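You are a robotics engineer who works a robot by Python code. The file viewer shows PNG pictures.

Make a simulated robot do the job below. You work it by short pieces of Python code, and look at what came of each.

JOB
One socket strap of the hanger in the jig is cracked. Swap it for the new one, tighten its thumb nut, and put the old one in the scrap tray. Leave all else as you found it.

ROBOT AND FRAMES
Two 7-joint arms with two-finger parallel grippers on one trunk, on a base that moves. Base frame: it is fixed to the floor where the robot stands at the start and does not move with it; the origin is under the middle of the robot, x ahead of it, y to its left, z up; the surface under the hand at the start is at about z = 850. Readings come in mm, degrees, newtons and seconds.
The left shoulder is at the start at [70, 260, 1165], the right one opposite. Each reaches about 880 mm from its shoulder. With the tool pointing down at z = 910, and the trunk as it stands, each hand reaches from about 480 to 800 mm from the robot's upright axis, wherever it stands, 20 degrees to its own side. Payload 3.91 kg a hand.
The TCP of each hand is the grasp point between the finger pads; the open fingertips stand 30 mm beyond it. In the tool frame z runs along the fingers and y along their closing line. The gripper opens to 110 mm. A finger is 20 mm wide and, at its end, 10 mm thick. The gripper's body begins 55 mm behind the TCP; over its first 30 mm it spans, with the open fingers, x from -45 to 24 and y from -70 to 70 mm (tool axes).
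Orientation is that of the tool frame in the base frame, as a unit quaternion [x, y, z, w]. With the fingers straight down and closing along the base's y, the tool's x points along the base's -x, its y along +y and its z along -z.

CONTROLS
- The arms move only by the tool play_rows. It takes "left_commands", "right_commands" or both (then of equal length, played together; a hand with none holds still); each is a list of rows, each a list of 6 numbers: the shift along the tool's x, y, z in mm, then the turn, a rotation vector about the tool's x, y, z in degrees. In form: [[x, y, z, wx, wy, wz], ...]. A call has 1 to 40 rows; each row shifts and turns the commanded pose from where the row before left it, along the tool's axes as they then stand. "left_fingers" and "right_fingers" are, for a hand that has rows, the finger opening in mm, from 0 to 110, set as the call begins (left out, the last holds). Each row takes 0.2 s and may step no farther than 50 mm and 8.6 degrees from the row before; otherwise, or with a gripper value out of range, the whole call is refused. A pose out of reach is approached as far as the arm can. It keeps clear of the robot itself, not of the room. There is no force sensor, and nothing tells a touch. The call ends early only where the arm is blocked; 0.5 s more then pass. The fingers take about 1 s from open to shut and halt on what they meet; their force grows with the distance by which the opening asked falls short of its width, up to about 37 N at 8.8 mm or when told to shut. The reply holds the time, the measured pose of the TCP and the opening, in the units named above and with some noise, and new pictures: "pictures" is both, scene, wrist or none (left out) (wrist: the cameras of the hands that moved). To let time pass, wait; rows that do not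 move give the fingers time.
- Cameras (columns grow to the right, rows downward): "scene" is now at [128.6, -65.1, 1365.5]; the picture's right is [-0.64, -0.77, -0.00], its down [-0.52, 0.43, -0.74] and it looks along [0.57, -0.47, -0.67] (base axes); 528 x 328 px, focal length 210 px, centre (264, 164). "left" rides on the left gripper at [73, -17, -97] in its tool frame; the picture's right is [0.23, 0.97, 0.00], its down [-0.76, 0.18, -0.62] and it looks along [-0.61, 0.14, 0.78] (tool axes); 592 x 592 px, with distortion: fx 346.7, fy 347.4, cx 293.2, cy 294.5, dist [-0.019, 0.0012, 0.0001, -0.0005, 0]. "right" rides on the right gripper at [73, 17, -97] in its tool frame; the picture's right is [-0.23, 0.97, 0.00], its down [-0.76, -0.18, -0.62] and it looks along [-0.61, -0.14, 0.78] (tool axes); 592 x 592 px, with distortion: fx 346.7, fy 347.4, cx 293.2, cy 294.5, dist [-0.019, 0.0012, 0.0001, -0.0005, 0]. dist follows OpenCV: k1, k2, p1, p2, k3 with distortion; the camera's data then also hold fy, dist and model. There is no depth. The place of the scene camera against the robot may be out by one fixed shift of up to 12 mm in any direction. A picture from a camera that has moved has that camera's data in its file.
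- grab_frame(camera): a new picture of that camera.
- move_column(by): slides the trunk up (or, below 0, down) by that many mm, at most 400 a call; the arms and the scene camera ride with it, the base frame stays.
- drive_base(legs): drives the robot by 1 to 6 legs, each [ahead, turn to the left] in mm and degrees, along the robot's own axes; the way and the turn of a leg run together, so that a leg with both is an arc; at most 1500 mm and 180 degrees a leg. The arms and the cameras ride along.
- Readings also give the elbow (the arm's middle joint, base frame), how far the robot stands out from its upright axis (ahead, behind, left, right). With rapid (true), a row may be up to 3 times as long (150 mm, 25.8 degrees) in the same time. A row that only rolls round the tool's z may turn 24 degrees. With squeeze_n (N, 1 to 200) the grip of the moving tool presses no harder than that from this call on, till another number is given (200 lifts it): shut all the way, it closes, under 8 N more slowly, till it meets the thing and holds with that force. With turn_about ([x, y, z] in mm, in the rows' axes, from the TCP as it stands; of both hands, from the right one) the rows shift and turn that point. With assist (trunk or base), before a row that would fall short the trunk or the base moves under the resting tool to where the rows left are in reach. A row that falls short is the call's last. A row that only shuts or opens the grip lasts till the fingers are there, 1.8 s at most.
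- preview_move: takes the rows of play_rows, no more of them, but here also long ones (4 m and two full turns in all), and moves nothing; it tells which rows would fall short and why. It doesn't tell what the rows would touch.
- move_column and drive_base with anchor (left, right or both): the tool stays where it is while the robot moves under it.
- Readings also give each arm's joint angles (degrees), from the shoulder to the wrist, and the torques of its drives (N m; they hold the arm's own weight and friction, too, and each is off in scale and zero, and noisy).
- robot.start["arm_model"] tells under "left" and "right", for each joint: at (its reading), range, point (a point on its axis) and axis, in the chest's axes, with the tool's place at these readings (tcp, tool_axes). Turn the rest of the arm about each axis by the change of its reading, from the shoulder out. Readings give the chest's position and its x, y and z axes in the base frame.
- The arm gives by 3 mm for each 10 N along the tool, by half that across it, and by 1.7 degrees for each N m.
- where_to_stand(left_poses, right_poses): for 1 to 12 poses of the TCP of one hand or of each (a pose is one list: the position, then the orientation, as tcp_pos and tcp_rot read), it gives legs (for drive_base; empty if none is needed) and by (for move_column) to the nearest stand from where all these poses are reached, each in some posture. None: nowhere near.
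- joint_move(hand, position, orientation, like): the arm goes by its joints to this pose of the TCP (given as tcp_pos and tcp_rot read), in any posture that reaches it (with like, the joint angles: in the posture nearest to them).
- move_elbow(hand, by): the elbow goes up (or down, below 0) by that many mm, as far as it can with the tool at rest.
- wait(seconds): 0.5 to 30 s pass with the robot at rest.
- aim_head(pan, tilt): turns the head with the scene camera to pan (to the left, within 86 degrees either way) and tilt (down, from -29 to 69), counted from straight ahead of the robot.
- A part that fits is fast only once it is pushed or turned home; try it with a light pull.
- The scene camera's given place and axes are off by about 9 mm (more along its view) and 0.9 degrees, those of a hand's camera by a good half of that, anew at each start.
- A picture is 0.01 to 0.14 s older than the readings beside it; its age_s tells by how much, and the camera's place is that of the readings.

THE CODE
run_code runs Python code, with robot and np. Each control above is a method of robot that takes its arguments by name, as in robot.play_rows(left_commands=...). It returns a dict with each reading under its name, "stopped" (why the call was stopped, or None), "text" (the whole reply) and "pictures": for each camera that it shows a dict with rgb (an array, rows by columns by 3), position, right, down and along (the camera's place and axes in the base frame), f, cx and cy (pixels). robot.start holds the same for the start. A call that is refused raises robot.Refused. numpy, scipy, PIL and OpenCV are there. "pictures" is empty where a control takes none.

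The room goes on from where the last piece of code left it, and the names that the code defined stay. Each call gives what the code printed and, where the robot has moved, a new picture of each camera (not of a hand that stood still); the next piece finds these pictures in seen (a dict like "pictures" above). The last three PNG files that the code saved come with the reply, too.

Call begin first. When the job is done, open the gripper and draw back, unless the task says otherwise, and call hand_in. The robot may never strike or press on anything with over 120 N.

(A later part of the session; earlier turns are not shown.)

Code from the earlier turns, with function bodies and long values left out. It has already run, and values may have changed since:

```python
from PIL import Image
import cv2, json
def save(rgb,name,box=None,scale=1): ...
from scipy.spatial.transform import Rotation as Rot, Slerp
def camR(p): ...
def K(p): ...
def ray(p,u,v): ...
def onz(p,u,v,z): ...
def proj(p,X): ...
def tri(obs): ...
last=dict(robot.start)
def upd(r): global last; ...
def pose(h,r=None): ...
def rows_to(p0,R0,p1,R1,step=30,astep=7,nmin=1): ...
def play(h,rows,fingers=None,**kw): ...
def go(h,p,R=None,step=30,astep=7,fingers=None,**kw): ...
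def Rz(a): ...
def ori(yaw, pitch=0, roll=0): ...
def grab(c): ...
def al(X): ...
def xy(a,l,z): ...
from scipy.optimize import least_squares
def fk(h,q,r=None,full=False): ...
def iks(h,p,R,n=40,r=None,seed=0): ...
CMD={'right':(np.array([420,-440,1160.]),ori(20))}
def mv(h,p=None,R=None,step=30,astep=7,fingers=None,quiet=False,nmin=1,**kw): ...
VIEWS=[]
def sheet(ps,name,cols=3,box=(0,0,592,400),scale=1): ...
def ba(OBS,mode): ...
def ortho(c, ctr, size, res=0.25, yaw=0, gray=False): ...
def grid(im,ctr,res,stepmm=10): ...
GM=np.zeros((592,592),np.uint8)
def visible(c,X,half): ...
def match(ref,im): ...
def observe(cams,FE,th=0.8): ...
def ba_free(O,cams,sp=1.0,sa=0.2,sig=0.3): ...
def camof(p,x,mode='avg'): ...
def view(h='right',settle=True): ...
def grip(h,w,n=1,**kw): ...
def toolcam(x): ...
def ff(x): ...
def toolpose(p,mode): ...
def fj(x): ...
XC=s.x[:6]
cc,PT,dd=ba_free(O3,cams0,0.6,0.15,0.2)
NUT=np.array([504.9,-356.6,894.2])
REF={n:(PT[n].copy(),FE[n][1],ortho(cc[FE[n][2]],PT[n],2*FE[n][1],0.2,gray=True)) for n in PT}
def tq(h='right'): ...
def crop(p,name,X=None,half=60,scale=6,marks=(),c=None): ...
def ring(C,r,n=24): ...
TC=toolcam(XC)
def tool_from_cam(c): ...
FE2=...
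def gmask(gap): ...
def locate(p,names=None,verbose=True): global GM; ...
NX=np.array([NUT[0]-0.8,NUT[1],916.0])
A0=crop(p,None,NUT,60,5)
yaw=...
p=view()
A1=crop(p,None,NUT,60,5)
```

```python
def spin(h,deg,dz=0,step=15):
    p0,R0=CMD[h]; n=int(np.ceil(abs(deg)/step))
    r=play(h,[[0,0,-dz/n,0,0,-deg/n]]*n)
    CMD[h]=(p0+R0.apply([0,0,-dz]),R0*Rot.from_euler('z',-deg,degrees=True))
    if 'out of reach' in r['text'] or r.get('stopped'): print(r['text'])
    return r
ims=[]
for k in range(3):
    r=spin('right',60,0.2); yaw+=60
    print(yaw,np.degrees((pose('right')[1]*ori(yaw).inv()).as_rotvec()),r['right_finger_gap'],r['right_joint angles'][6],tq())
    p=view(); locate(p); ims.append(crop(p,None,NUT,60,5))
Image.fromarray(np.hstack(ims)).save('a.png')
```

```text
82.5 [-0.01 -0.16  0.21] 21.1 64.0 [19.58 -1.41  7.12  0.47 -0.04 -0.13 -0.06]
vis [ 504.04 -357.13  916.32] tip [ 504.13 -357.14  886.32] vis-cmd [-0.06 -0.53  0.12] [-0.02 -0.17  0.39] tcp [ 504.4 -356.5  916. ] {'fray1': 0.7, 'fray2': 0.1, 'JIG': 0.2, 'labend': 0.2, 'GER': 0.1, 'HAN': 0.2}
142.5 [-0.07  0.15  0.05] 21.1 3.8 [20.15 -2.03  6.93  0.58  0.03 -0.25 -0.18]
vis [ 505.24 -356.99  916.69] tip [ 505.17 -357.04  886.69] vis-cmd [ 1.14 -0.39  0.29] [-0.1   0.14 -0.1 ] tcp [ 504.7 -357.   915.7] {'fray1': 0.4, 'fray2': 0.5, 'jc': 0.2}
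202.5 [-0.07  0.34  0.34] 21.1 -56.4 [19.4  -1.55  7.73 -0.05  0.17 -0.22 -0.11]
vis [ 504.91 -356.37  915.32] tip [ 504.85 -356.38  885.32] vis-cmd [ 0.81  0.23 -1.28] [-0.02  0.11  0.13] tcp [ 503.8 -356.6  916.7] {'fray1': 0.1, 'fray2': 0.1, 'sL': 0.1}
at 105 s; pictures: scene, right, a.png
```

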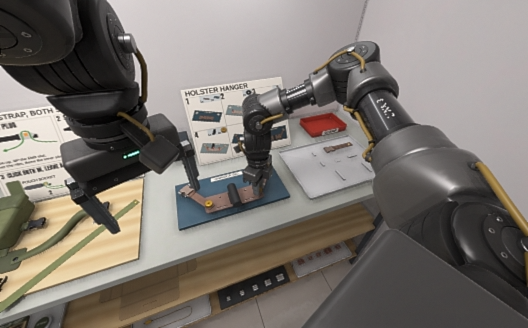

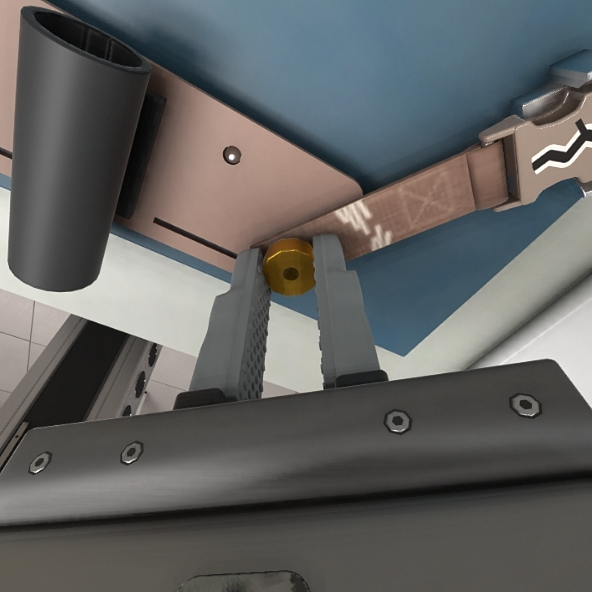

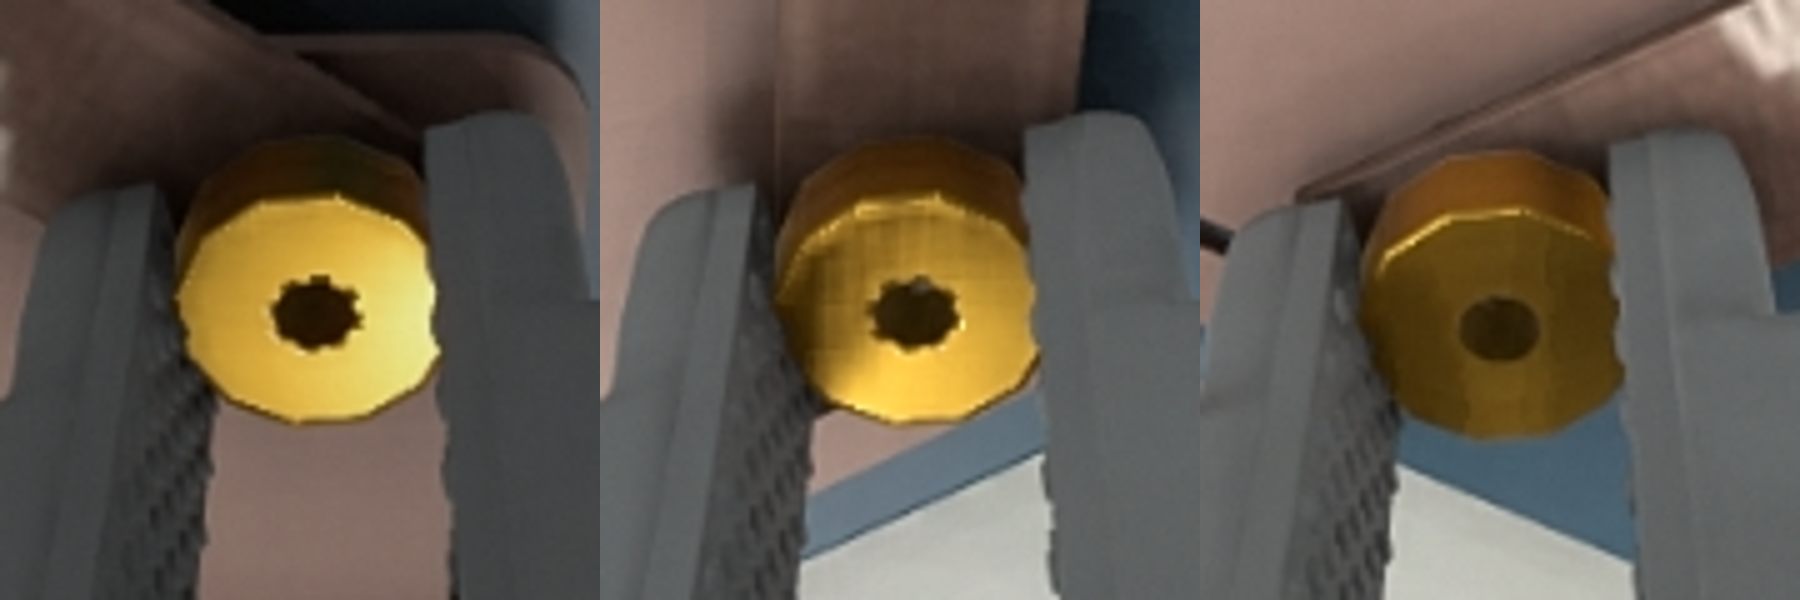

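```python
r=spin('right',90,0.5); yaw+=90
print(yaw,r['right_finger_gap'],r['right_joint angles'][6],tq())
p=view(); locate(p)
grip('right',40)
mv('right',CMD['right'][0]+[0,0,12])
PS=[]
for k in range(3):
    if k: spin('right',-150,step=22); yaw-=150
    p=view(); locate(p); PS.append(p)
def nutims(PS,z,name='a.png',C=None):
    C=NUT if C is None else C
    ctr=np.array([C[0],C[1],z])
    ims=[grid(ortho(p['c'],ctr,40,0.1),ctr,0.1,5) for p in PS]
    for im in ims: cv2.circle(im,(200,200),120,(255,0,0),1); cv2.drawMarker(im,(200,200),(255,0,0))
    Image.fromarray(np.hstack(ims)).save(name)
nutims(PS,896)
```

```text
292.5 21.1 -145.4 [19.84 -2.4   7.49  0.75 -0.05 -0.26 -0.16]
vis [ 504.74 -356.23  917.44] tip [ 504.8  -356.46  887.44] vis-cmd [0.64 0.37 0.34] [-0.44 -0.11  0.04] tcp [ 503.8 -356.9  917.3] {'JIG': 0.2, 'labend': 0.3, 'jc': 0.3, 'sL': 0.2, 'sR': 2.2}
gap 40.0 [504.8, -356.6, 917.9]
right at [ 506.  -357.1  929.6] err [ 1.9 -0.5  0.5] ang [ 0.25 -0.03  0.18] gap 40.0 j [104.7, 44.1, -126.2, 103.1, -62.4, 4.8, -145.8]
vis [ 505.6  -356.48  929.66] tip [ 505.64 -356.39  899.66] vis-cmd [1.5  0.12 0.56] [ 0.18 -0.09  0.07] tcp [ 505.9 -356.9  929.7] {'fray2': 0.3, 'JIG': 0.0, 'labend': 0.1, 'sL': 0.2, 'sR': 0.2, 'pc': 0.1}
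vis [ 504.51 -355.95  930.69] tip [ 504.56 -355.95  900.69] vis-cmd [0.41 0.65 1.59] [-0.   -0.09  0.19] tcp [ 504.4 -356.3  931.1] {'fray1': 0.1, 'fray2': 0.3, 'jc': 0.1}
vis [ 505.11 -356.75  929.98] tip [ 505.06 -356.88  899.98] vis-cmd [ 1.01 -0.15  0.88] [-0.25  0.1   0.25] tcp [ 505.7 -356.   931.5] {'fray1': 0.4, 'jc': 1.3, 'sL': 0.2, 'pc': 0.8}
at 114 s; pictures: scene, right, a.png
```

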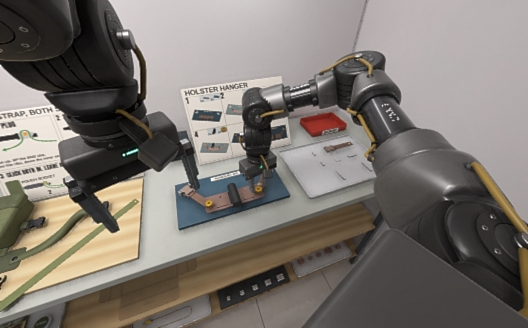

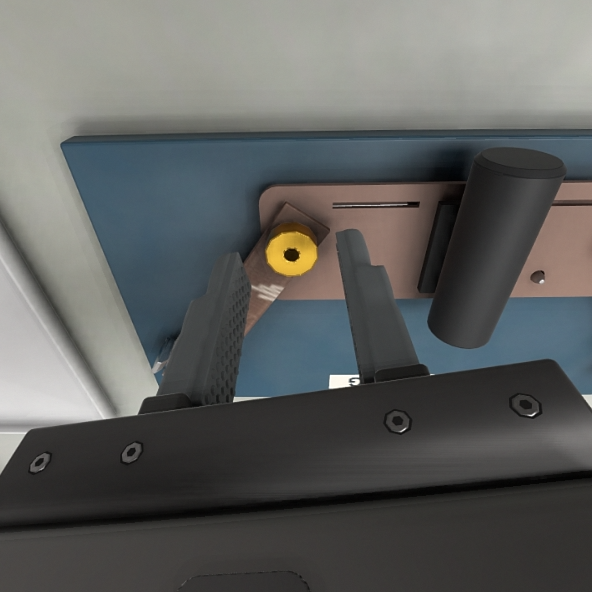

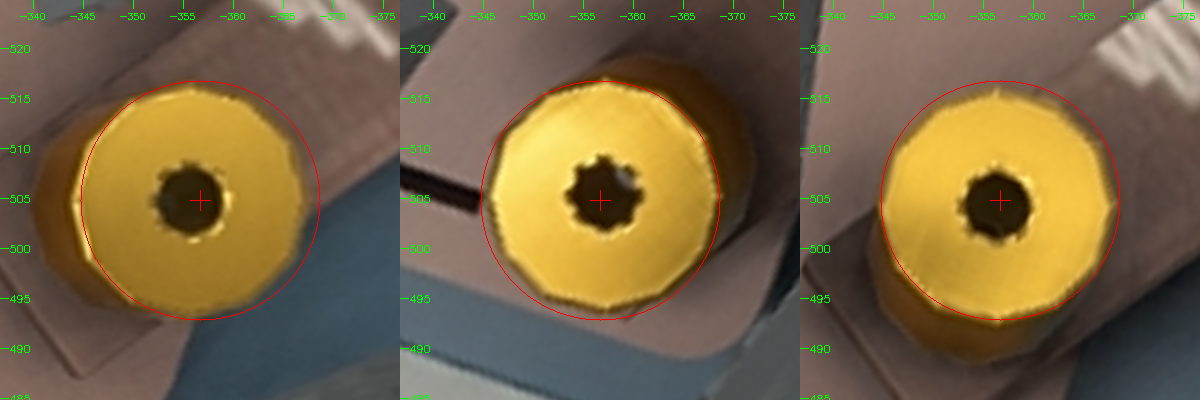

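```python
TURN=292.5
def shift(pa,pb,X,half=8):
    c=pa.get('c') or camof(pa,XC)
    X=np.array(X,float)
    u,v=np.round(proj(c,X)[0]).astype(int)
    if min(u,v)<half+9 or max(u,v)>582-half: return None
    ga=cv2.cvtColor(pa['rgb'],cv2.COLOR_RGB2GRAY).astype(np.float32); gb=cv2.cvtColor(pb['rgb'],cv2.COLOR_RGB2GRAY).astype(np.float32)
    d,mx=match(ga[v-half:v+half+1,u-half:u+half+1],gb[v-half-8:v+half+9,u-half-8:u+half+9])
    return None if d is None else (round(float(d[1]),1),round(float(d[0]),1),round(mx,2))
def pulltest(dz=2.5,ztop=895):
    pa=view(); locate(pa); ta=tq()
    mv('right',CMD['right'][0]+[0,0,dz],quiet=True); pb=view(); locate(pb); tb=tq()
    print('shift px',{n:shift(pa,pb,X) for n,X in dict(nut=[NUT[0],NUT[1],ztop],fray=PT['fray2'],sL=REF['sL'][0],pc=REF['pc'][0],jc=PT['jc'],lab=PT['labend']).items()},'dtq',tb-ta)
    return pa,pb
zt=894.9
spin('right',30); yaw+=30
mv('right',[NX[0],NX[1],zt+20.6],step=6)
grip('right',0); p=view(); locate(p)
r=spin('right',270,0.6); yaw+=270; TURN+=270; zt+=0.6
print(yaw,r['right_finger_gap'],r['right_joint angles'][6],tq())
pa,pb=pulltest(2.5,zt)
Image.fromarray(np.hstack([crop(q,None,NUT,80,4,c=pa['c']) for q in (pa,pb)])).save('a.png')
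```

```text
right at [ 502.6 -355.5  916.1] err [-1.5  1.1  0.6] ang [-0.11 -0.02 -0.01] gap 40.0 j [98.0, 46.1, -116.2, 102.4, -69.0, 1.0, 122.6]
gap 21.4 [502.8, -355.8, 915.8]
vis [ 504.23 -356.55  916.23] tip [ 504.23 -356.6   886.23] vis-cmd [0.13 0.05 0.73] [-0.11  0.01  0.04] tcp [ 502.7 -355.8  915.8] {'crack': 0.2, 'sL': 0.3, 'pc': 0.9}
292.5 21.4 -145.9 [17.95 -1.9   6.14  0.99  0.13 -0.24 -0.21]
vis [ 504.33 -356.12  917.02] tip [ 504.31 -356.11  887.02] vis-cmd [0.23 0.48 0.92] [0.02 0.04 0.23] tcp [ 503.  -356.   916.5] {'JIG': 0.1, 'labend': 0.1, 'jc': 0.3, 'sL': 0.2, 'sR': 0.4}
vis [ 504.26 -356.09  918.  ] tip [ 504.3  -356.16  888.  ] vis-cmd [ 0.16  0.51 -0.6 ] [-0.14 -0.08  0.1 ] tcp [ 504.1 -356.3  917.6] {'JIG': 0.2, 'labend': 0.2, 'jc': 0.2, 'sL': 0.4, 'sR': 1.5}
shift px {'nut': (0.0, 0.0, 1.0), 'fray': (-0.0, -0.4, 0.98), 'sL': (-0.2, -0.5, 0.86), 'pc': (-0.0, 0.1, 0.99), 'jc': (0.4, -1.4, 0.98), 'lab': (-0.5, -1.9, 0.99)} dtq [ 1.99  0.04  0.87  0.11 -0.19 -0.06  0.15]
at 122 s; pictures: scene, right, a.png
```

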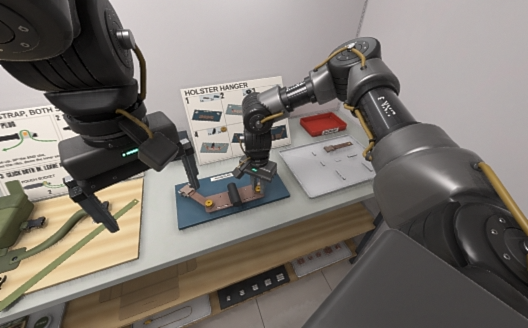

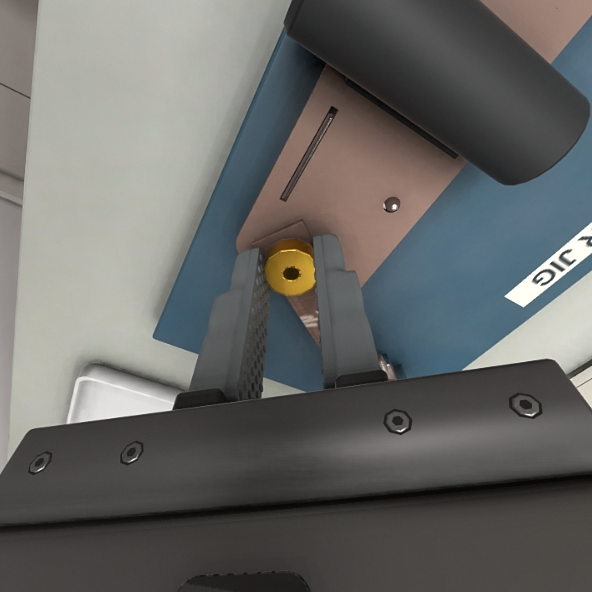

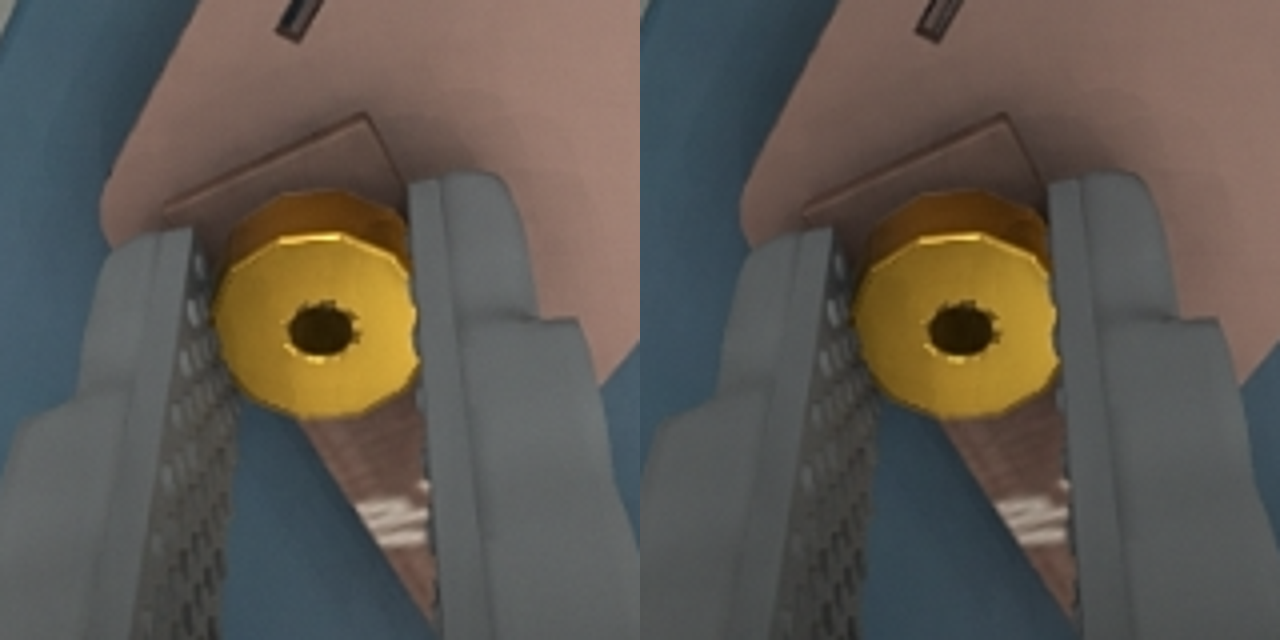

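```python
def unstroke():
    global yaw,TURN,zt
    grip('right',38); mv('right',CMD['right'][0]+[0,0,2],quiet=True)
    spin('right',-270,step=22.5); yaw-=270
    mv('right',[NX[0]+.3,NX[1],zt+20.3],quiet=True)
    p=view(); locate(p)
    grip('right',0)
    r=spin('right',270,0.6); yaw+=270; TURN+=270; zt+=0.6
    print('TURN',TURN,'zt',zt,r['right_finger_gap'],r['right_joint angles'][6],tq())
    pa,pb=pulltest(2.5,zt)
    s=shift(pa,pb,REF['pc'][0])
    return pa,pb,p,(s is None or abs(s[1])>0.8)
mv('right',CMD['right'][0]-[0,0,2.5])
ims=[]
for k in range(2):
    pa,pb,p,free=unstroke()
    ims.append(np.hstack([crop(q,None,NUT,60,4,c=c_) for q,c_ in ((p,p['c']),(pa,pa['c']),(pb,pa['c']))]))
    if free: print('FREE?'); break
    mv('right',CMD['right'][0]-[0,0,2.5],quiet=True)
Image.fromarray(np.vstack(ims)).save('a.png')
```

```text
right at [ 504.5 -356.9  916.2] err [ 0.4 -0.3  0.1] ang [0.06 0.1  0.18] gap 21.4 j [104.0, 44.0, -126.1, 103.1, -62.2, 4.1, -145.8]
gap 38.3 [504.0, -355.3, 916.2]
vis [ 505.33 -355.87  915.14] tip [ 505.3  -355.88  885.14] vis-cmd [ 0.93  0.73 -0.66] [-0.02  0.06 -0.27] tcp [ 505.  -357.2  915.6] {'crack': 0.3, 'pc': 0.2}
gap 21.2 [504.9, -355.9, 915.4]
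TURN 832.5 zt 896.1 21.2 -145.7 [19.29 -3.39  7.09  0.91  0.79  0.02 -0.15]
vis [ 505.12 -357.5   916.13] tip [ 505.21 -357.47  886.13] vis-cmd [ 0.72 -0.9  -0.27] [ 0.05 -0.17  0.63] tcp [ 504.6 -357.1  915.5] {'JIG': 0.3, 'labend': 0.2, 'jc': 1.0, 'sL': 0.7, 'sR': 0.1}
vis [ 504.74 -357.02  917.23] tip [ 504.78 -357.09  887.23] vis-cmd [ 0.34 -0.42 -1.67] [-0.12 -0.08  0.4 ] tcp [ 504.5 -356.1  917.2] {'JIG': 0.2, 'labend': 0.2, 'jc': 0.7, 'sL': 1.6, 'sR': 0.7}
shift px {'nut': (0.0, 0.0, 1.0), 'fray': (0.1, -0.4, 0.97), 'sL': (0.2, 0.2, 0.99), 'pc': (-0.0, -0.0, 0.99), 'jc': (2.3, -1.2, 0.99), 'lab': (0.5, -1.3, 0.99)} dtq [ 2.05  0.53  0.45 -0.72  0.06 -0.09  0.05]
gap 38.3 [505.3, -355.1, 916.0]
vis [ 505.24 -356.81  916.1 ] tip [ 505.23 -356.83  886.1 ] vis-cmd [ 0.84 -0.21 -0.3 ] [-0.04  0.01 -0.09] tcp [ 504.1 -356.9  916. ] {'crack': 0.2, 'pc': 0.2}
gap 21.5 [504.3, -357.1, 915.9]
TURN 1102.5 zt 896.7 21.5 -146.1 [19.33 -2.17  6.76  0.34 -0.06 -0.07 -0.18]
vis [ 504.68 -356.58  916.59] tip [ 504.72 -356.59  886.59] vis-cmd [ 0.28  0.02 -0.41] [-0.01 -0.08  0.07] tcp [ 505.4 -356.6  916.9] {'JIG': 0.1, 'labend': 0.1, 'jc': 0.1, 'sL': 0.1, 'sR': 0.3}
vis [ 504.66 -356.4   917.74] tip [ 504.68 -356.54  887.74] vis-cmd [ 0.26  0.2  -1.76] [-0.27 -0.04 -0.04] tcp [ 504.5 -357.   917.7] {'JIG': 0.3, 'labend': 0.3, 'jc': 0.6, 'sL': 0.3, 'sR': 1.7}
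shift px {'nut': (0.0, -0.0, 1.0), 'fray': (-0.0, -0.4, 0.97), 'sL': (-0.2, -0.5, 0.91), 'pc': (-0.0, 0.1, 0.99), 'jc': (0.9, -2.1, 0.99), 'lab': (-0.5, -2.1, 0.99)} dtq [ 1.32 -0.29  0.66 -0.54 -0.02 -0.06 -0.05]
at 147 s; pictures: scene, a.png
```

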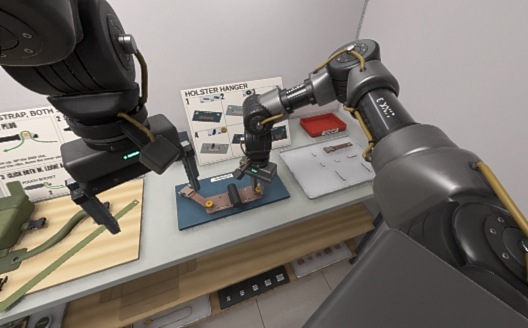

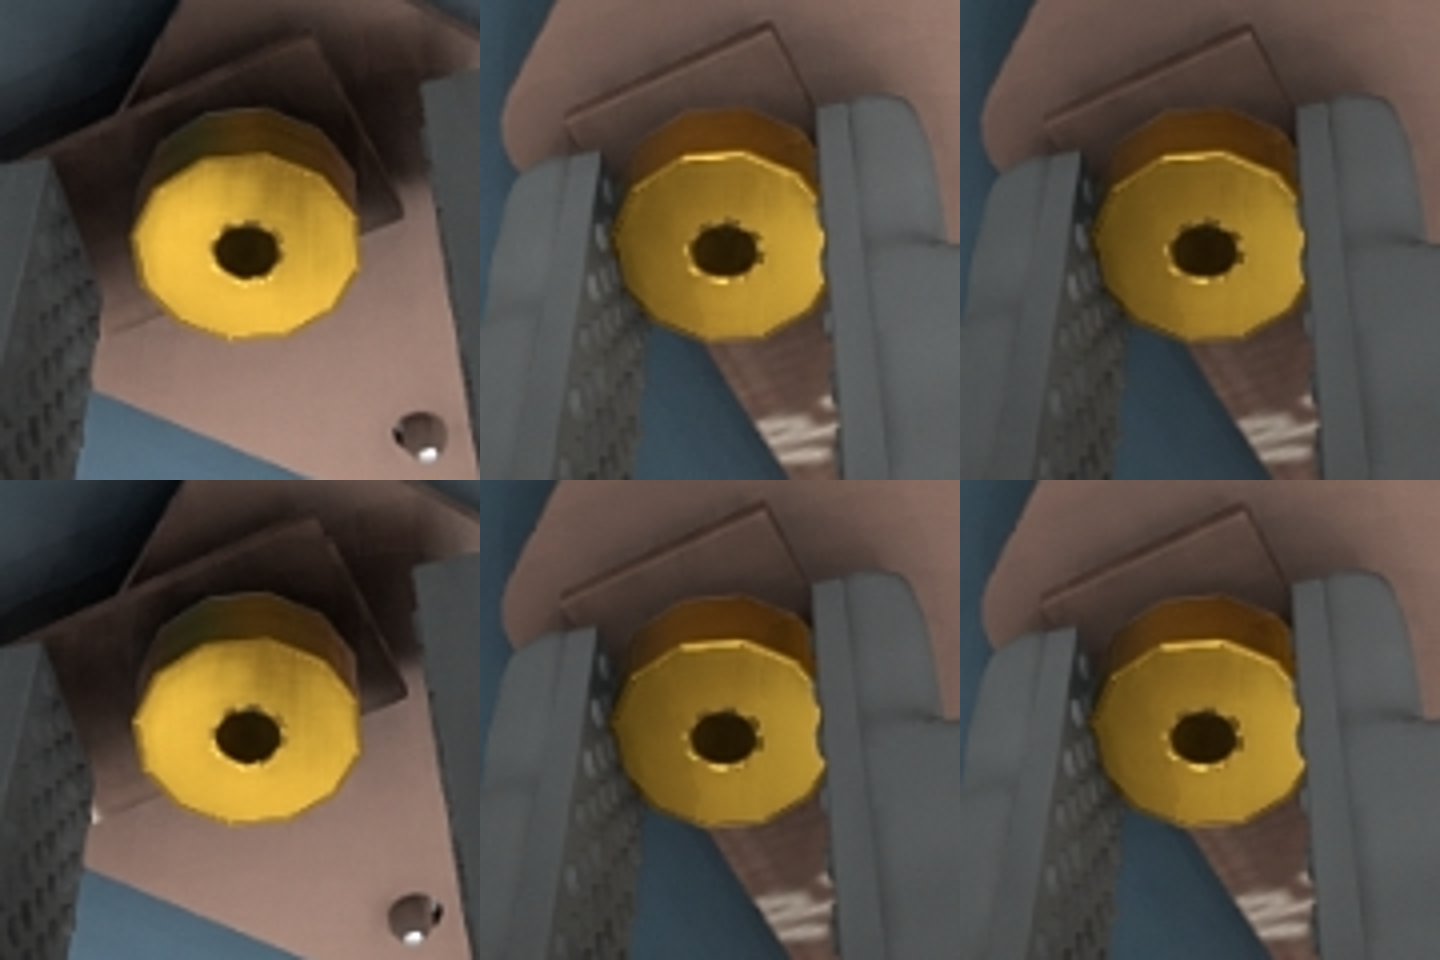

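```python
mv('right',CMD['right'][0]-[0,0,2.0],quiet=True)
def nutfit(p,c,z0,C=None,r=11.7):
    # centre of the nut's top on plane z0, from the dark hole
    C=NUT if C is None else C
    ctr=np.array([C[0],C[1],z0]); im=ortho(c,ctr,16,0.1).astype(float)
    g=im[...,0]-im[...,2]
    yy,xx=np.mgrid[:160,:160]; best=None
    k=np.hypot(*(np.mgrid[:101,:101]-50.)); T=np.where(k<33,-1/(k<33).sum(),np.where((k>38)&(k<50),1/((k>38)&(k<50)).sum(),0)).astype(np.float32)
    m=cv2.matchTemplate(np.log(np.maximum(g,0)+20).astype(np.float32),T,cv2.TM_CCORR); _,mx,_,(j,i)=cv2.minMaxLoc(m)
    return ctr+[-(i+50-79.5)*.1,-(j+50-79.5)*.1,0]
def nutz(p,names=('pc','sL','sR'),z0=897):
    c=locate(dict(p),names,False); X=nutfit(p,c,z0); o=c['position']; d=X-o
    t=((NUT[:2]-o[:2])@d[:2])/(d[:2]@d[:2]); return o+t*d
for i in range(21,len(VIEWS)):
    p=VIEWS[i]; print(i,p['gap'],round(p['q'][6]),p['cmd'][0],nutz(p))
```

```text
21 42.0 153 [ 504.9 -356.6  928. ] [ 504.93 -356.53  893.27]
22 42.0 153 [ 504.9 -356.6  928. ] [ 504.93 -356.53  893.27]
23 42.0 153 [ 503.7 -356.6  918. ] [ 504.95 -356.46  893.42]
24 22.5 152 [ 504.1 -356.6  916. ] [ 504.97 -356.43  893.6 ]
25 21.1 123 [ 504.1 -356.6  916. ] [ 504.83 -356.07  894.16]
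no features
26 21.1 64 [ 504.1 -356.6  916.2] [ 504.05 -356.26  895.48]
no features
27 21.1 4 [ 504.1 -356.6  916.4] [ 504.23 -357.13  895.33]
28 21.1 -56 [ 504.1 -356.6  916.6] [ 504.96 -356.98  894.71]
29 21.1 -145 [ 504.1 -356.6  917.1] [ 505.14 -356.57  894.12]
30 40.0 -146 [ 504.1 -356.6  929.1] [ 504.98 -356.59  894.17]
31 40.0 3 [ 504.1 -356.6  929.1] [ 503.5  -357.69  893.19]
32 40.0 152 [ 504.1 -356.6  929.1] [ 504.99 -356.37  894.33]
33 21.4 123 [ 504.1 -356.6  915.5] [ 504.81 -356.    894.45]
34 21.4 -146 [ 504.1 -356.6  916.1] [ 504.87 -356.6   894.89]
35 21.4 -146 [ 504.1 -356.6  918.6] [ 504.95 -356.59  894.05]
36 38.3 122 [ 504.4 -356.6  915.8] [ 504.84 -356.17  896.15]
37 21.2 -146 [ 504.4 -356.6  916.4] [ 504.89 -356.6   895.62]
38 21.2 -145 [ 504.4 -356.6  918.9] [ 504.68 -356.63  895.73]
39 38.3 122 [ 504.4 -356.6  916.4] [ 504.82 -356.04  896.9 ]
40 21.5 -146 [ 504.4 -356.6  917. ] [ 505.01 -356.58  896.38]
41 21.5 -146 [ 504.4 -356.6  919.5] [ 505.21 -356.56  896.42]
at 148 s; pictures: scene
```

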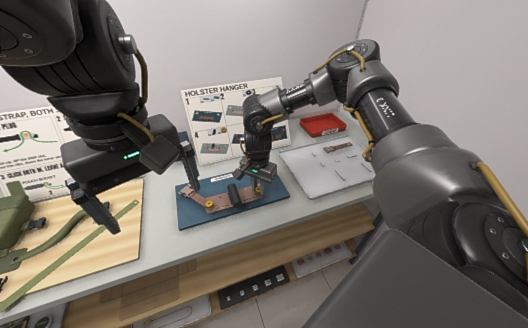

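```python
zt=894.2+TURN/360
def unstroke():
    global yaw,TURN,zt
    grip('right',38); mv('right',CMD['right'][0]+[0,0,2],quiet=True)
    spin('right',-270,step=22.5); yaw-=270
    mv('right',[NX[0]+.3,NX[1],zt+20.3],quiet=True)
    p=view(); locate(p)
    grip('right',0)
    r=spin('right',270,0.75); yaw+=270; TURN+=270; zt+=0.75
    print('TURN',TURN,'zt',zt,r['right_finger_gap'],r['right_joint angles'][6],tq())
    pa,pb=pulltest(2.2,zt); print('nut z',nutz(pa,z0=zt),nutz(pb,z0=zt))
    s=shift(pa,pb,REF['pc'][0])
    return pa,pb,p,(s is None or abs(s[1])>0.8)
ims=[]
for k in range(3):
    pa,pb,p,free=unstroke()
    ims.append(np.hstack([crop(q,None,NUT,60,3,c=c_) for q,c_ in ((p,p['c']),(pa,pa['c']),(pb,pa['c']))]))
    if free: print('FREE?'); break
    mv('right',CMD['right'][0]-[0,0,2.2],quiet=True)
Image.fromarray(np.vstack(ims)).save('a.png')
```

```text
gap 38.3 [503.3, -356.9, 913.4]
vis [ 505.12 -355.55  917.25] tip [ 505.12 -355.54  887.25] vis-cmd [ 0.72  1.05 -0.31] [ 0.01  0.   -0.09] tcp [ 504.3 -355.9  916.3] {'crack': 0.1, 'pc': 0.1}
gap 21.4 [504.5, -356.0, 916.1]
TURN 1372.5 zt 898.0125 21.4 -145.8 [18.48 -1.8   7.2   0.96  0.17  0.21 -0.2 ]
vis [ 504.91 -357.06  917.02] tip [ 504.93 -356.97  887.02] vis-cmd [ 0.51 -0.46 -1.29] [ 0.17 -0.05  0.17] tcp [ 503.4 -357.2  916.5] {'JIG': 0.3, 'labend': 0.2, 'jc': 1.3, 'sL': 0.3, 'sR': 0.2}
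vis [ 504.69 -356.83  918.19] tip [ 504.71 -356.85  888.19] vis-cmd [ 0.29 -0.23 -2.32] [-0.04 -0.03  0.07] tcp [ 504.2 -357.1  918.2] {'JIG': 0.1, 'labend': 0.1, 'jc': 0.3, 'sL': 1.0, 'sR': 0.6}
shift px {'nut': (-0.0, 0.0, 1.0), 'fray': (-0.1, -0.4, 0.97), 'sL': (-0.1, -0.1, 0.99), 'pc': (-0.0, 0.0, 0.99), 'jc': (0.8, -2.2, 0.99), 'lab': (-0.7, -1.9, 0.99)} dtq [ 2.53 -0.5   0.92 -0.37 -0.09 -0.37 -0.03]
nut z [ 504.96 -356.59  896.95] [ 504.93 -356.6   897.23]
gap 38.2 [505.9, -357.7, 915.9]
vis [ 505.84 -356.24  916.72] tip [ 505.85 -356.27  886.72] vis-cmd [ 1.44  0.36 -1.59] [-0.05 -0.02  0.22] tcp [ 505.4 -355.9  917.9] {'crack': 0.1, 'pc': 0.1}
gap 21.2 [505.6, -356.1, 917.7]
TURN 1642.5 zt 898.7625 21.2 -146.3 [17.53 -2.01  6.25  0.75  0.14  0.12 -0.22]
vis [ 504.82 -356.91  917.44] tip [ 504.88 -356.85  887.44] vis-cmd [ 0.42 -0.31 -1.63] [ 0.12 -0.11  0.62] tcp [ 504.9 -355.6  917.5] {'JIG': 0.4, 'labend': 0.2, 'jc': 1.4, 'sL': 1.0, 'sR': 0.2}
vis [ 504.76 -356.87  917.67] tip [ 504.83 -356.83  887.67] vis-cmd [ 0.36 -0.27 -3.59] [ 0.06 -0.13  0.32] tcp [ 505.1 -355.8  917.8] {'JIG': 0.3, 'labend': 0.1, 'jc': 0.6, 'sL': 0.9, 'sR': 0.2}
shift px {'nut': (-0.0, 0.0, 1.0), 'fray': (0.1, -0.2, 0.99), 'sL': (-0.7, 0.1, 0.97), 'pc': (-0.1, 0.1, 0.99), 'jc': (0.6, -0.6, 0.98), 'lab': (0.9, -1.1, 0.99)} dtq [ 3.46  0.15  0.88 -0.56 -0.08 -0.29  0.1 ]
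nut z [ 504.85 -356.61  897.82] [ 504.85 -356.61  897.82]
gap 38.3 [505.1, -357.3, 915.8]
vis [ 505.16 -356.46  916.69] tip [ 505.2  -356.52  886.69] vis-cmd [ 0.76  0.14 -2.38] [-0.12 -0.08  0.2 ] tcp [ 504.2 -356.2  916.5] {'crack': 0.1, 'pc': 0.1}
gap 21.2 [504.4, -356.4, 916.4]
TURN 1912.5 zt 899.5125 21.2 -146.3 [19.16 -2.28  6.69 -0.07 -0.04 -0.21 -0.15]
vis [ 505.06 -356.93  916.37] tip [ 505.05 -356.89  886.37] vis-cmd [ 0.66 -0.33 -3.45] [0.08 0.01 0.33] tcp [ 505.6 -356.3  916.6] {'JIG': 0.2, 'labend': 0.0, 'jc': 0.1, 'sL': 0.6, 'sR': 0.2}
vis [ 504.59 -356.41  918.12] tip [ 504.57 -356.36  888.12] vis-cmd [ 0.19  0.19 -3.89] [0.1  0.05 0.28] tcp [ 505.3 -355.9  918.9] {'JIG': 0.1, 'labend': 0.0, 'jc': 0.2, 'sL': 0.1, 'sR': 0.0}
shift px {'nut': (-0.0, 0.0, 1.0), 'fray': (0.2, -1.3, 0.96), 'sL': (0.9, 0.4, 0.96), 'pc': (1.1, -1.0, 0.96), 'jc': (2.0, -1.2, 1.0), 'lab': (-0.8, -1.1, 1.0)} dtq [ 0.9   0.53 -0.04  0.12 -0.04  0.09  0.  ]
nut z [ 505.21 -356.55  898.94] [ 504.8  -356.61  899.99]
FREE?
at 183 s; pictures: scene, a.png
```

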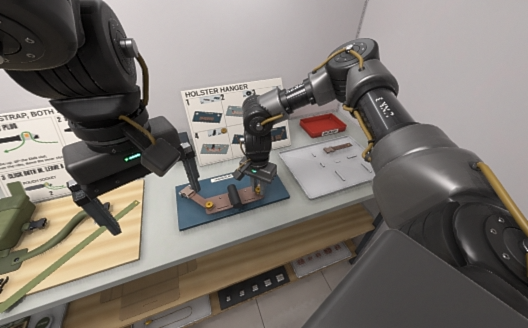

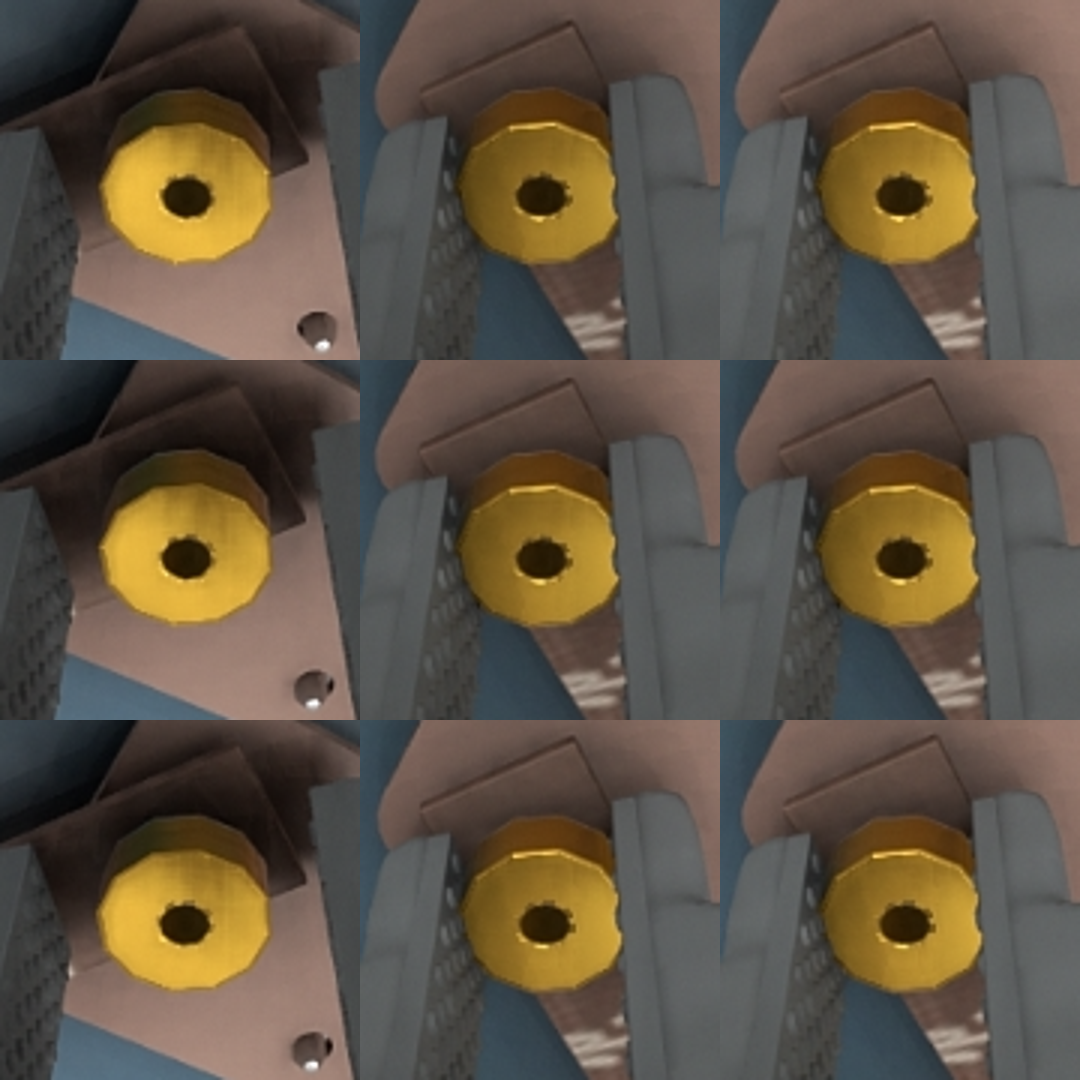

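```python
pa,pb=pulltest(2.5,zt); print('nut z',nutz(pa,z0=zt),nutz(pb,z0=zt+2))
Image.fromarray(np.hstack([crop(q,None,NUT,80,4,c=pa['c']) for q in (pa,pb)])).save('a.png')
```

```text
vis [ 504.57 -356.4   918.06] tip [ 504.56 -356.36  888.06] vis-cmd [ 0.17  0.2  -3.96] [0.07 0.03 0.28] tcp [ 505.3 -355.9  918.9] {'JIG': 0.1, 'labend': 0.0, 'jc': 0.2, 'sL': 0.3, 'sR': 0.1}
vis [ 504.74 -356.63  920.74] tip [ 504.74 -356.6   890.74] vis-cmd [ 0.34 -0.03 -3.77] [0.06 0.01 0.28] tcp [ 505.2 -355.6  920.3] {'JIG': 0.1, 'labend': 0.1, 'jc': 0.1, 'sL': 0.5, 'sR': 0.2}
shift px {'nut': (0.0, 0.0, 1.0), 'fray': (-0.4, -3.9, 0.97), 'sL': (-1.0, -2.2, 0.99), 'pc': (1.1, -1.1, 0.92), 'jc': (1.1, -3.5, 0.98), 'lab': (-2.0, -3.3, 0.99)} dtq [-0.01  0.05  0.14  0.22  0.05  0.05 -0.03]
nut z [ 504.79 -356.62  900.12] [ 504.9  -356.6   902.99]
at 184 s; pictures: scene, a.png
```

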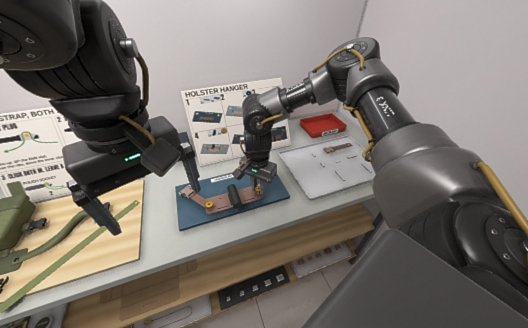

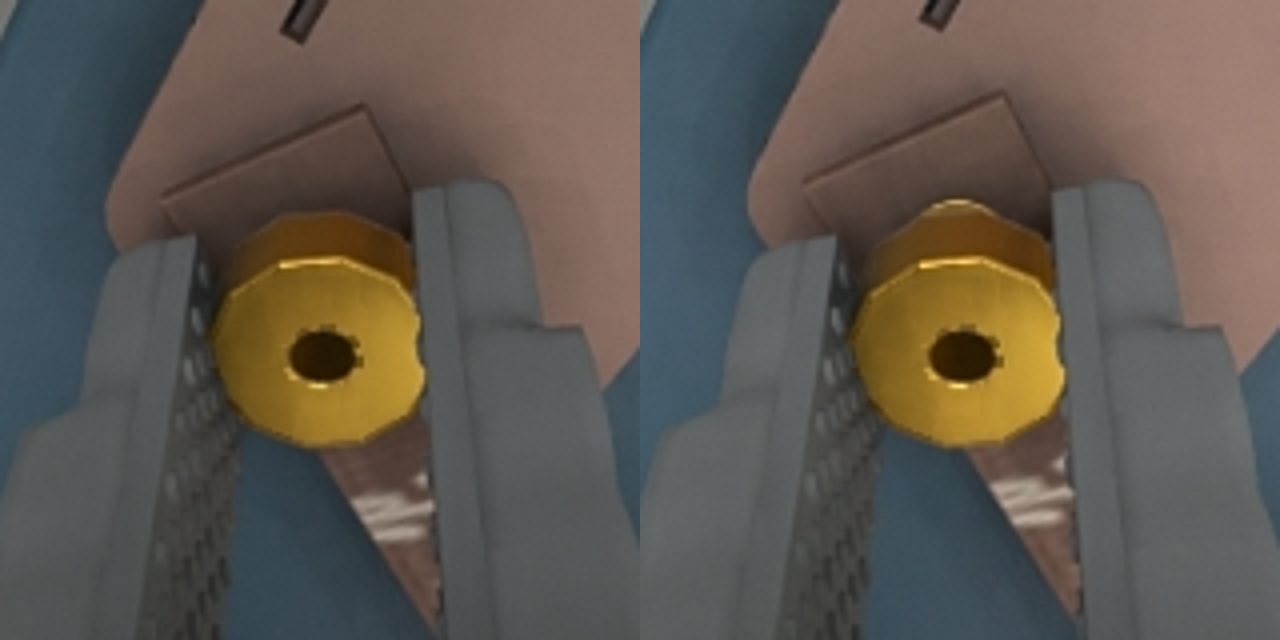

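```python
V_nutfree=pb
CMD['right']=(CMD['right'][0]-[0,0,3.7],CMD['right'][1])
mv('right',CMD['right'][0]+[0,0,10],step=5)
p1=view(); locate(p1)
mv('right',CMD['right'][0]+[0,0,25],step=10)
PS=[]
for k in range(4):
    if k: spin('right',-90,step=15); yaw-=90
    p=view(); locate(p); PS.append(p)
ims=[]
for z in (883,888):
    ctr=np.array([NUT[0],NUT[1],z])
    row=[grid(ortho(p['c'],ctr,32,0.08),ctr,0.08,5) for p in PS]
    for im in row: cv2.drawMarker(im,(200,200),(255,0,0),markerSize=10)
    ims.append(np.hstack(row))
Image.fromarray(np.vstack(ims)).save('a.png')
crop(p1,'b.png',[NUT[0],NUT[1],890],60,6,c=p1['c'])
```

```text
right at [ 505.6 -356.4  931.3] err [1.2  0.2  0.49] ang [0.06 0.1  0.34] gap 22.0 j [105.2, 43.9, -126.5, 103.3, -62.5, 4.9, -145.7]
vis [ 505.19 -356.66  931.09] tip [ 505.21 -356.64  901.09] vis-cmd [ 0.79 -0.06  0.27] [ 0.03 -0.04  0.3 ] tcp [ 505.7 -356.4  931.3] {'JIG': 0.1, 'labend': 0.1, 'jc': 0.2, 'sL': 0.4, 'sR': 0.1, 'pc': 0.6}
right at [ 505.7 -357.3  953.4] err [ 1.3  -0.7  -2.41] ang [0.06 0.1  0.25] gap 0.0 j [108.1, 44.5, -125.7, 104.7, -64.9, 6.8, -145.2]
vis [ 504.41 -357.17  955.33] tip [ 504.42 -357.15  925.33] vis-cmd [ 0.01 -0.57 -0.48] [ 0.04 -0.03  0.33] tcp [ 505.7 -357.   953.2] {'JIG': 0.1, 'labend': 0.1, 'GER': 0.2, 'jc': 0.2, 'sL': 0.4, 'sR': 0.2, 'pc': 0.5}
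vis [ 505.1  -357.19  955.99] tip [ 505.1  -357.11  925.99] vis-cmd [ 0.7  -0.59  0.18] [0.14 0.01 0.06] tcp [ 505.5 -356.8  953.4] {'fray1': 0.4, 'fray2': 0.4, 'crack': 0.0, 'jc': 0.6, 'sL': 0.2, 'sR': 0.7}
vis [ 504.86 -355.69  956.64] tip [ 504.81 -355.65  926.64] vis-cmd [0.46 0.91 0.83] [0.08 0.08 0.2 ] tcp [ 503.6 -355.9  955.9] {'fray1': 1.0, 'fray2': 1.0, 'JIG': 0.1, 'labend': 0.0, 'GER': 0.1, 'HAN': 0.2, 'jc': 0.3, 'pc': 0.9}
vis [ 504.31 -355.45  956.41] tip [ 504.36 -355.55  926.41] vis-cmd [-0.09  1.15  0.59] [-0.19 -0.1   0.08] tcp [ 503.6 -355.8  955.5] {'fray2': 0.5, 'crack': 0.3, 'sL': 0.3, 'pc': 1.1}
at 194 s; pictures: scene, right, a.png, b.png
```

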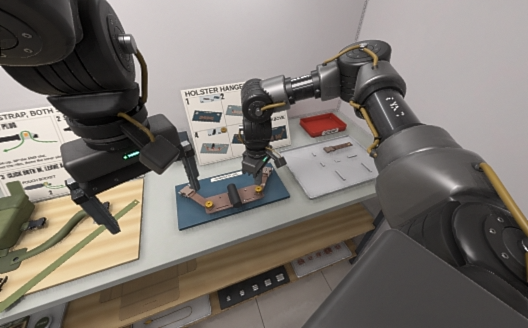

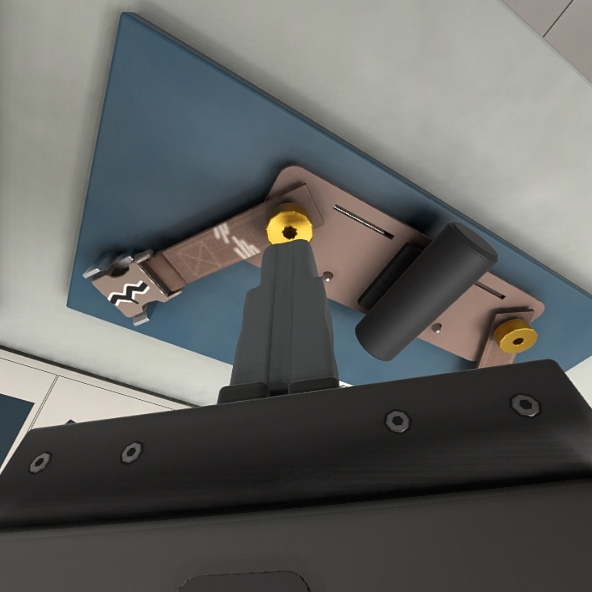

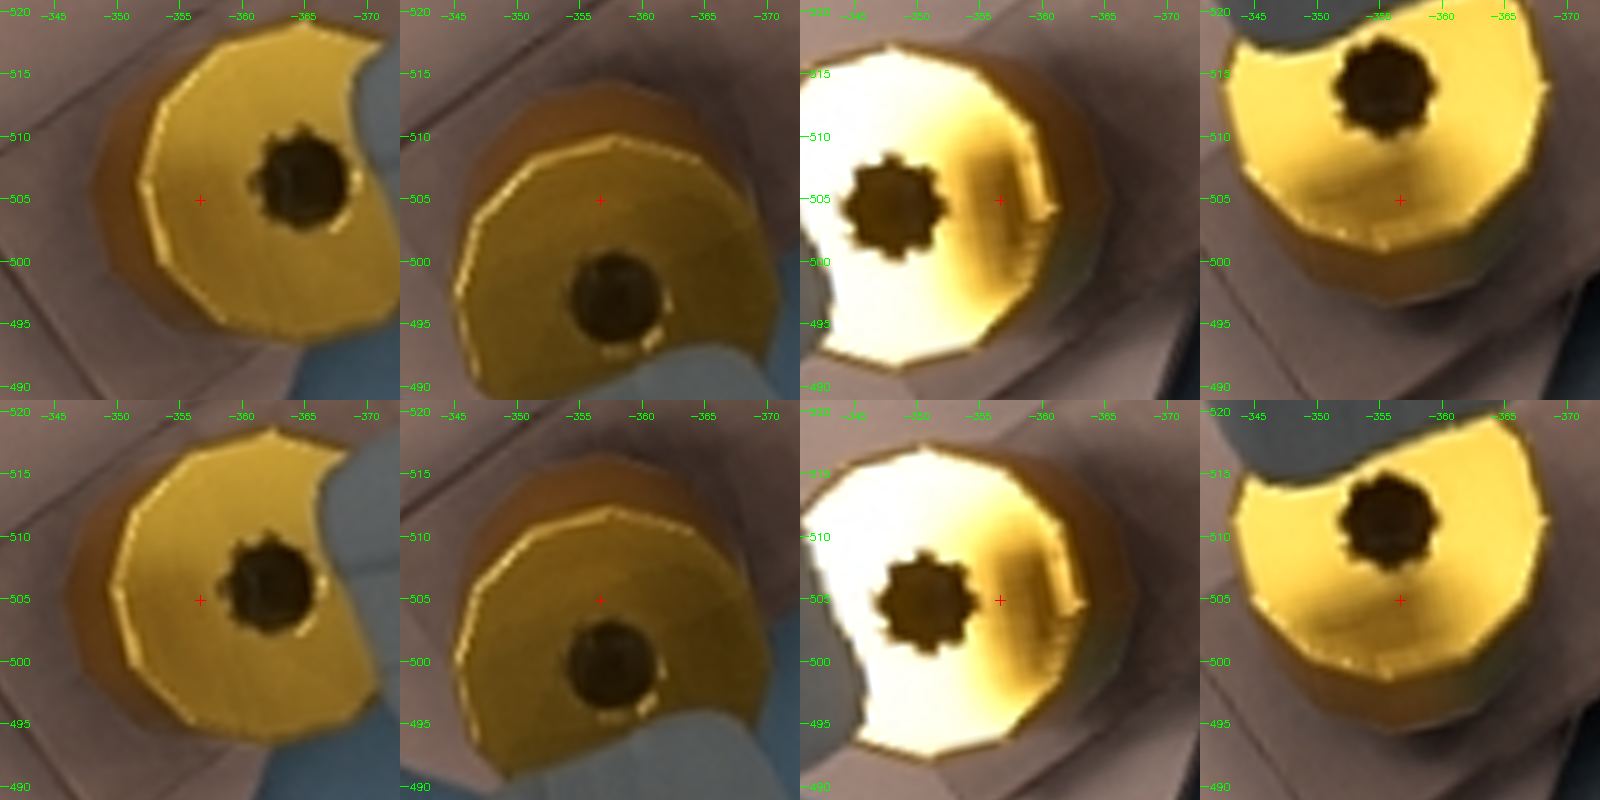

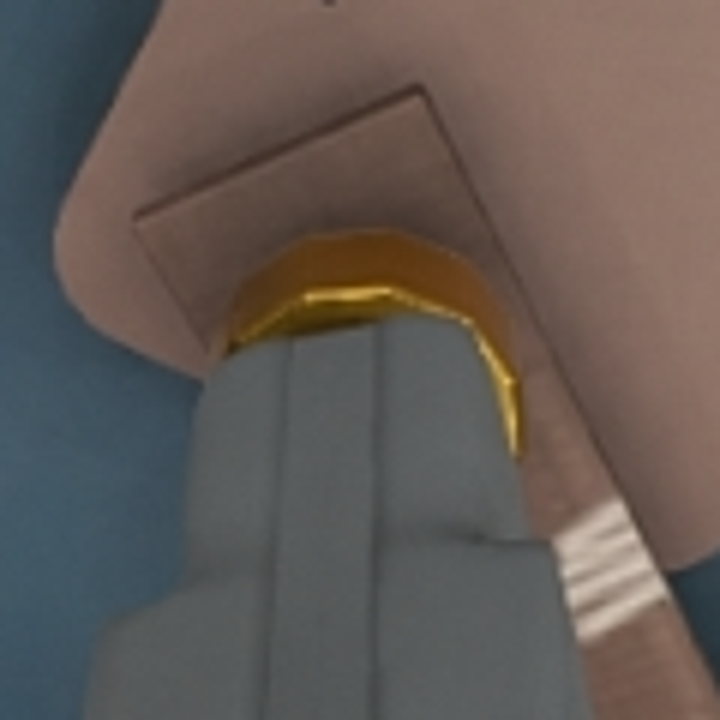

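```python
print(p1['gap'],p1['age_s'],p1['q'])
print(tri([(p['c'],*proj(p['c'],nutfit(p,p['c'],898.7))[0]) for p in PS]))
Image.fromarray(np.hstack([V_nutfree['rgb'],p1['rgb']])).resize((1776,888),Image.BICUBIC).save('a.png')
print(last['text'])
```

```text
0.0 0.045 [105.2, 43.8, -126.6, 103.3, -62.5, 5.0, -145.7]
(array([ 504.33, -356.72,  898.37]), [array([-1.6,  0.1]), array([-0.2,  1.9]), array([-4.9,  0.1]), array([-0.2, -2. ])])
time: 193.8
left_tcp_pos: [381.3, -65.8, 1208.0]
left_tcp_rot: [0.0, 1.0, 0.001, 0.0]
left_finger_gap: 109.7
left_joint angles: [138.9, -7.3, -102.3, 99.9, -60.0, 44.1, -156.0]
left_joint torques: [14.4, 6.05, 4.82, -5.19, 0.07, 0.19, 0.12]
left_elbow: [318.8, 180.9, 1517.3]
right_tcp_pos: [503.6, -355.8, 955.5]
right_tcp_rot: [-0.194, 0.981, -0.001, 0.0]
right_finger_gap: 0.0
right_joint angles: [103.1, 46.5, -115.9, 104.5, -72.1, 4.5, 124.2]
right_joint torques: [18.82, -1.96, 7.01, 0.52, -0.06, -0.27, -0.14]
right_elbow: [347.2, -515.2, 1293.5]
trunk travel left (down, up): [-754.0, 186.0]
robot x, y, heading: [-4.9, -1.6, 0.0]
stands out: [557.0, 284.0, 323.0, 596.0]
chest position: [-0.5, -0.8, 1241.7]
chest axes: [[1.0, 0.0, -0.0002], [0.0, 1.0, 0.0003], [0.0002, -0.0003, 1.0]]
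head pan, tilt: [-39.5, 42.4]
at 194 s; pictures: a.png
```

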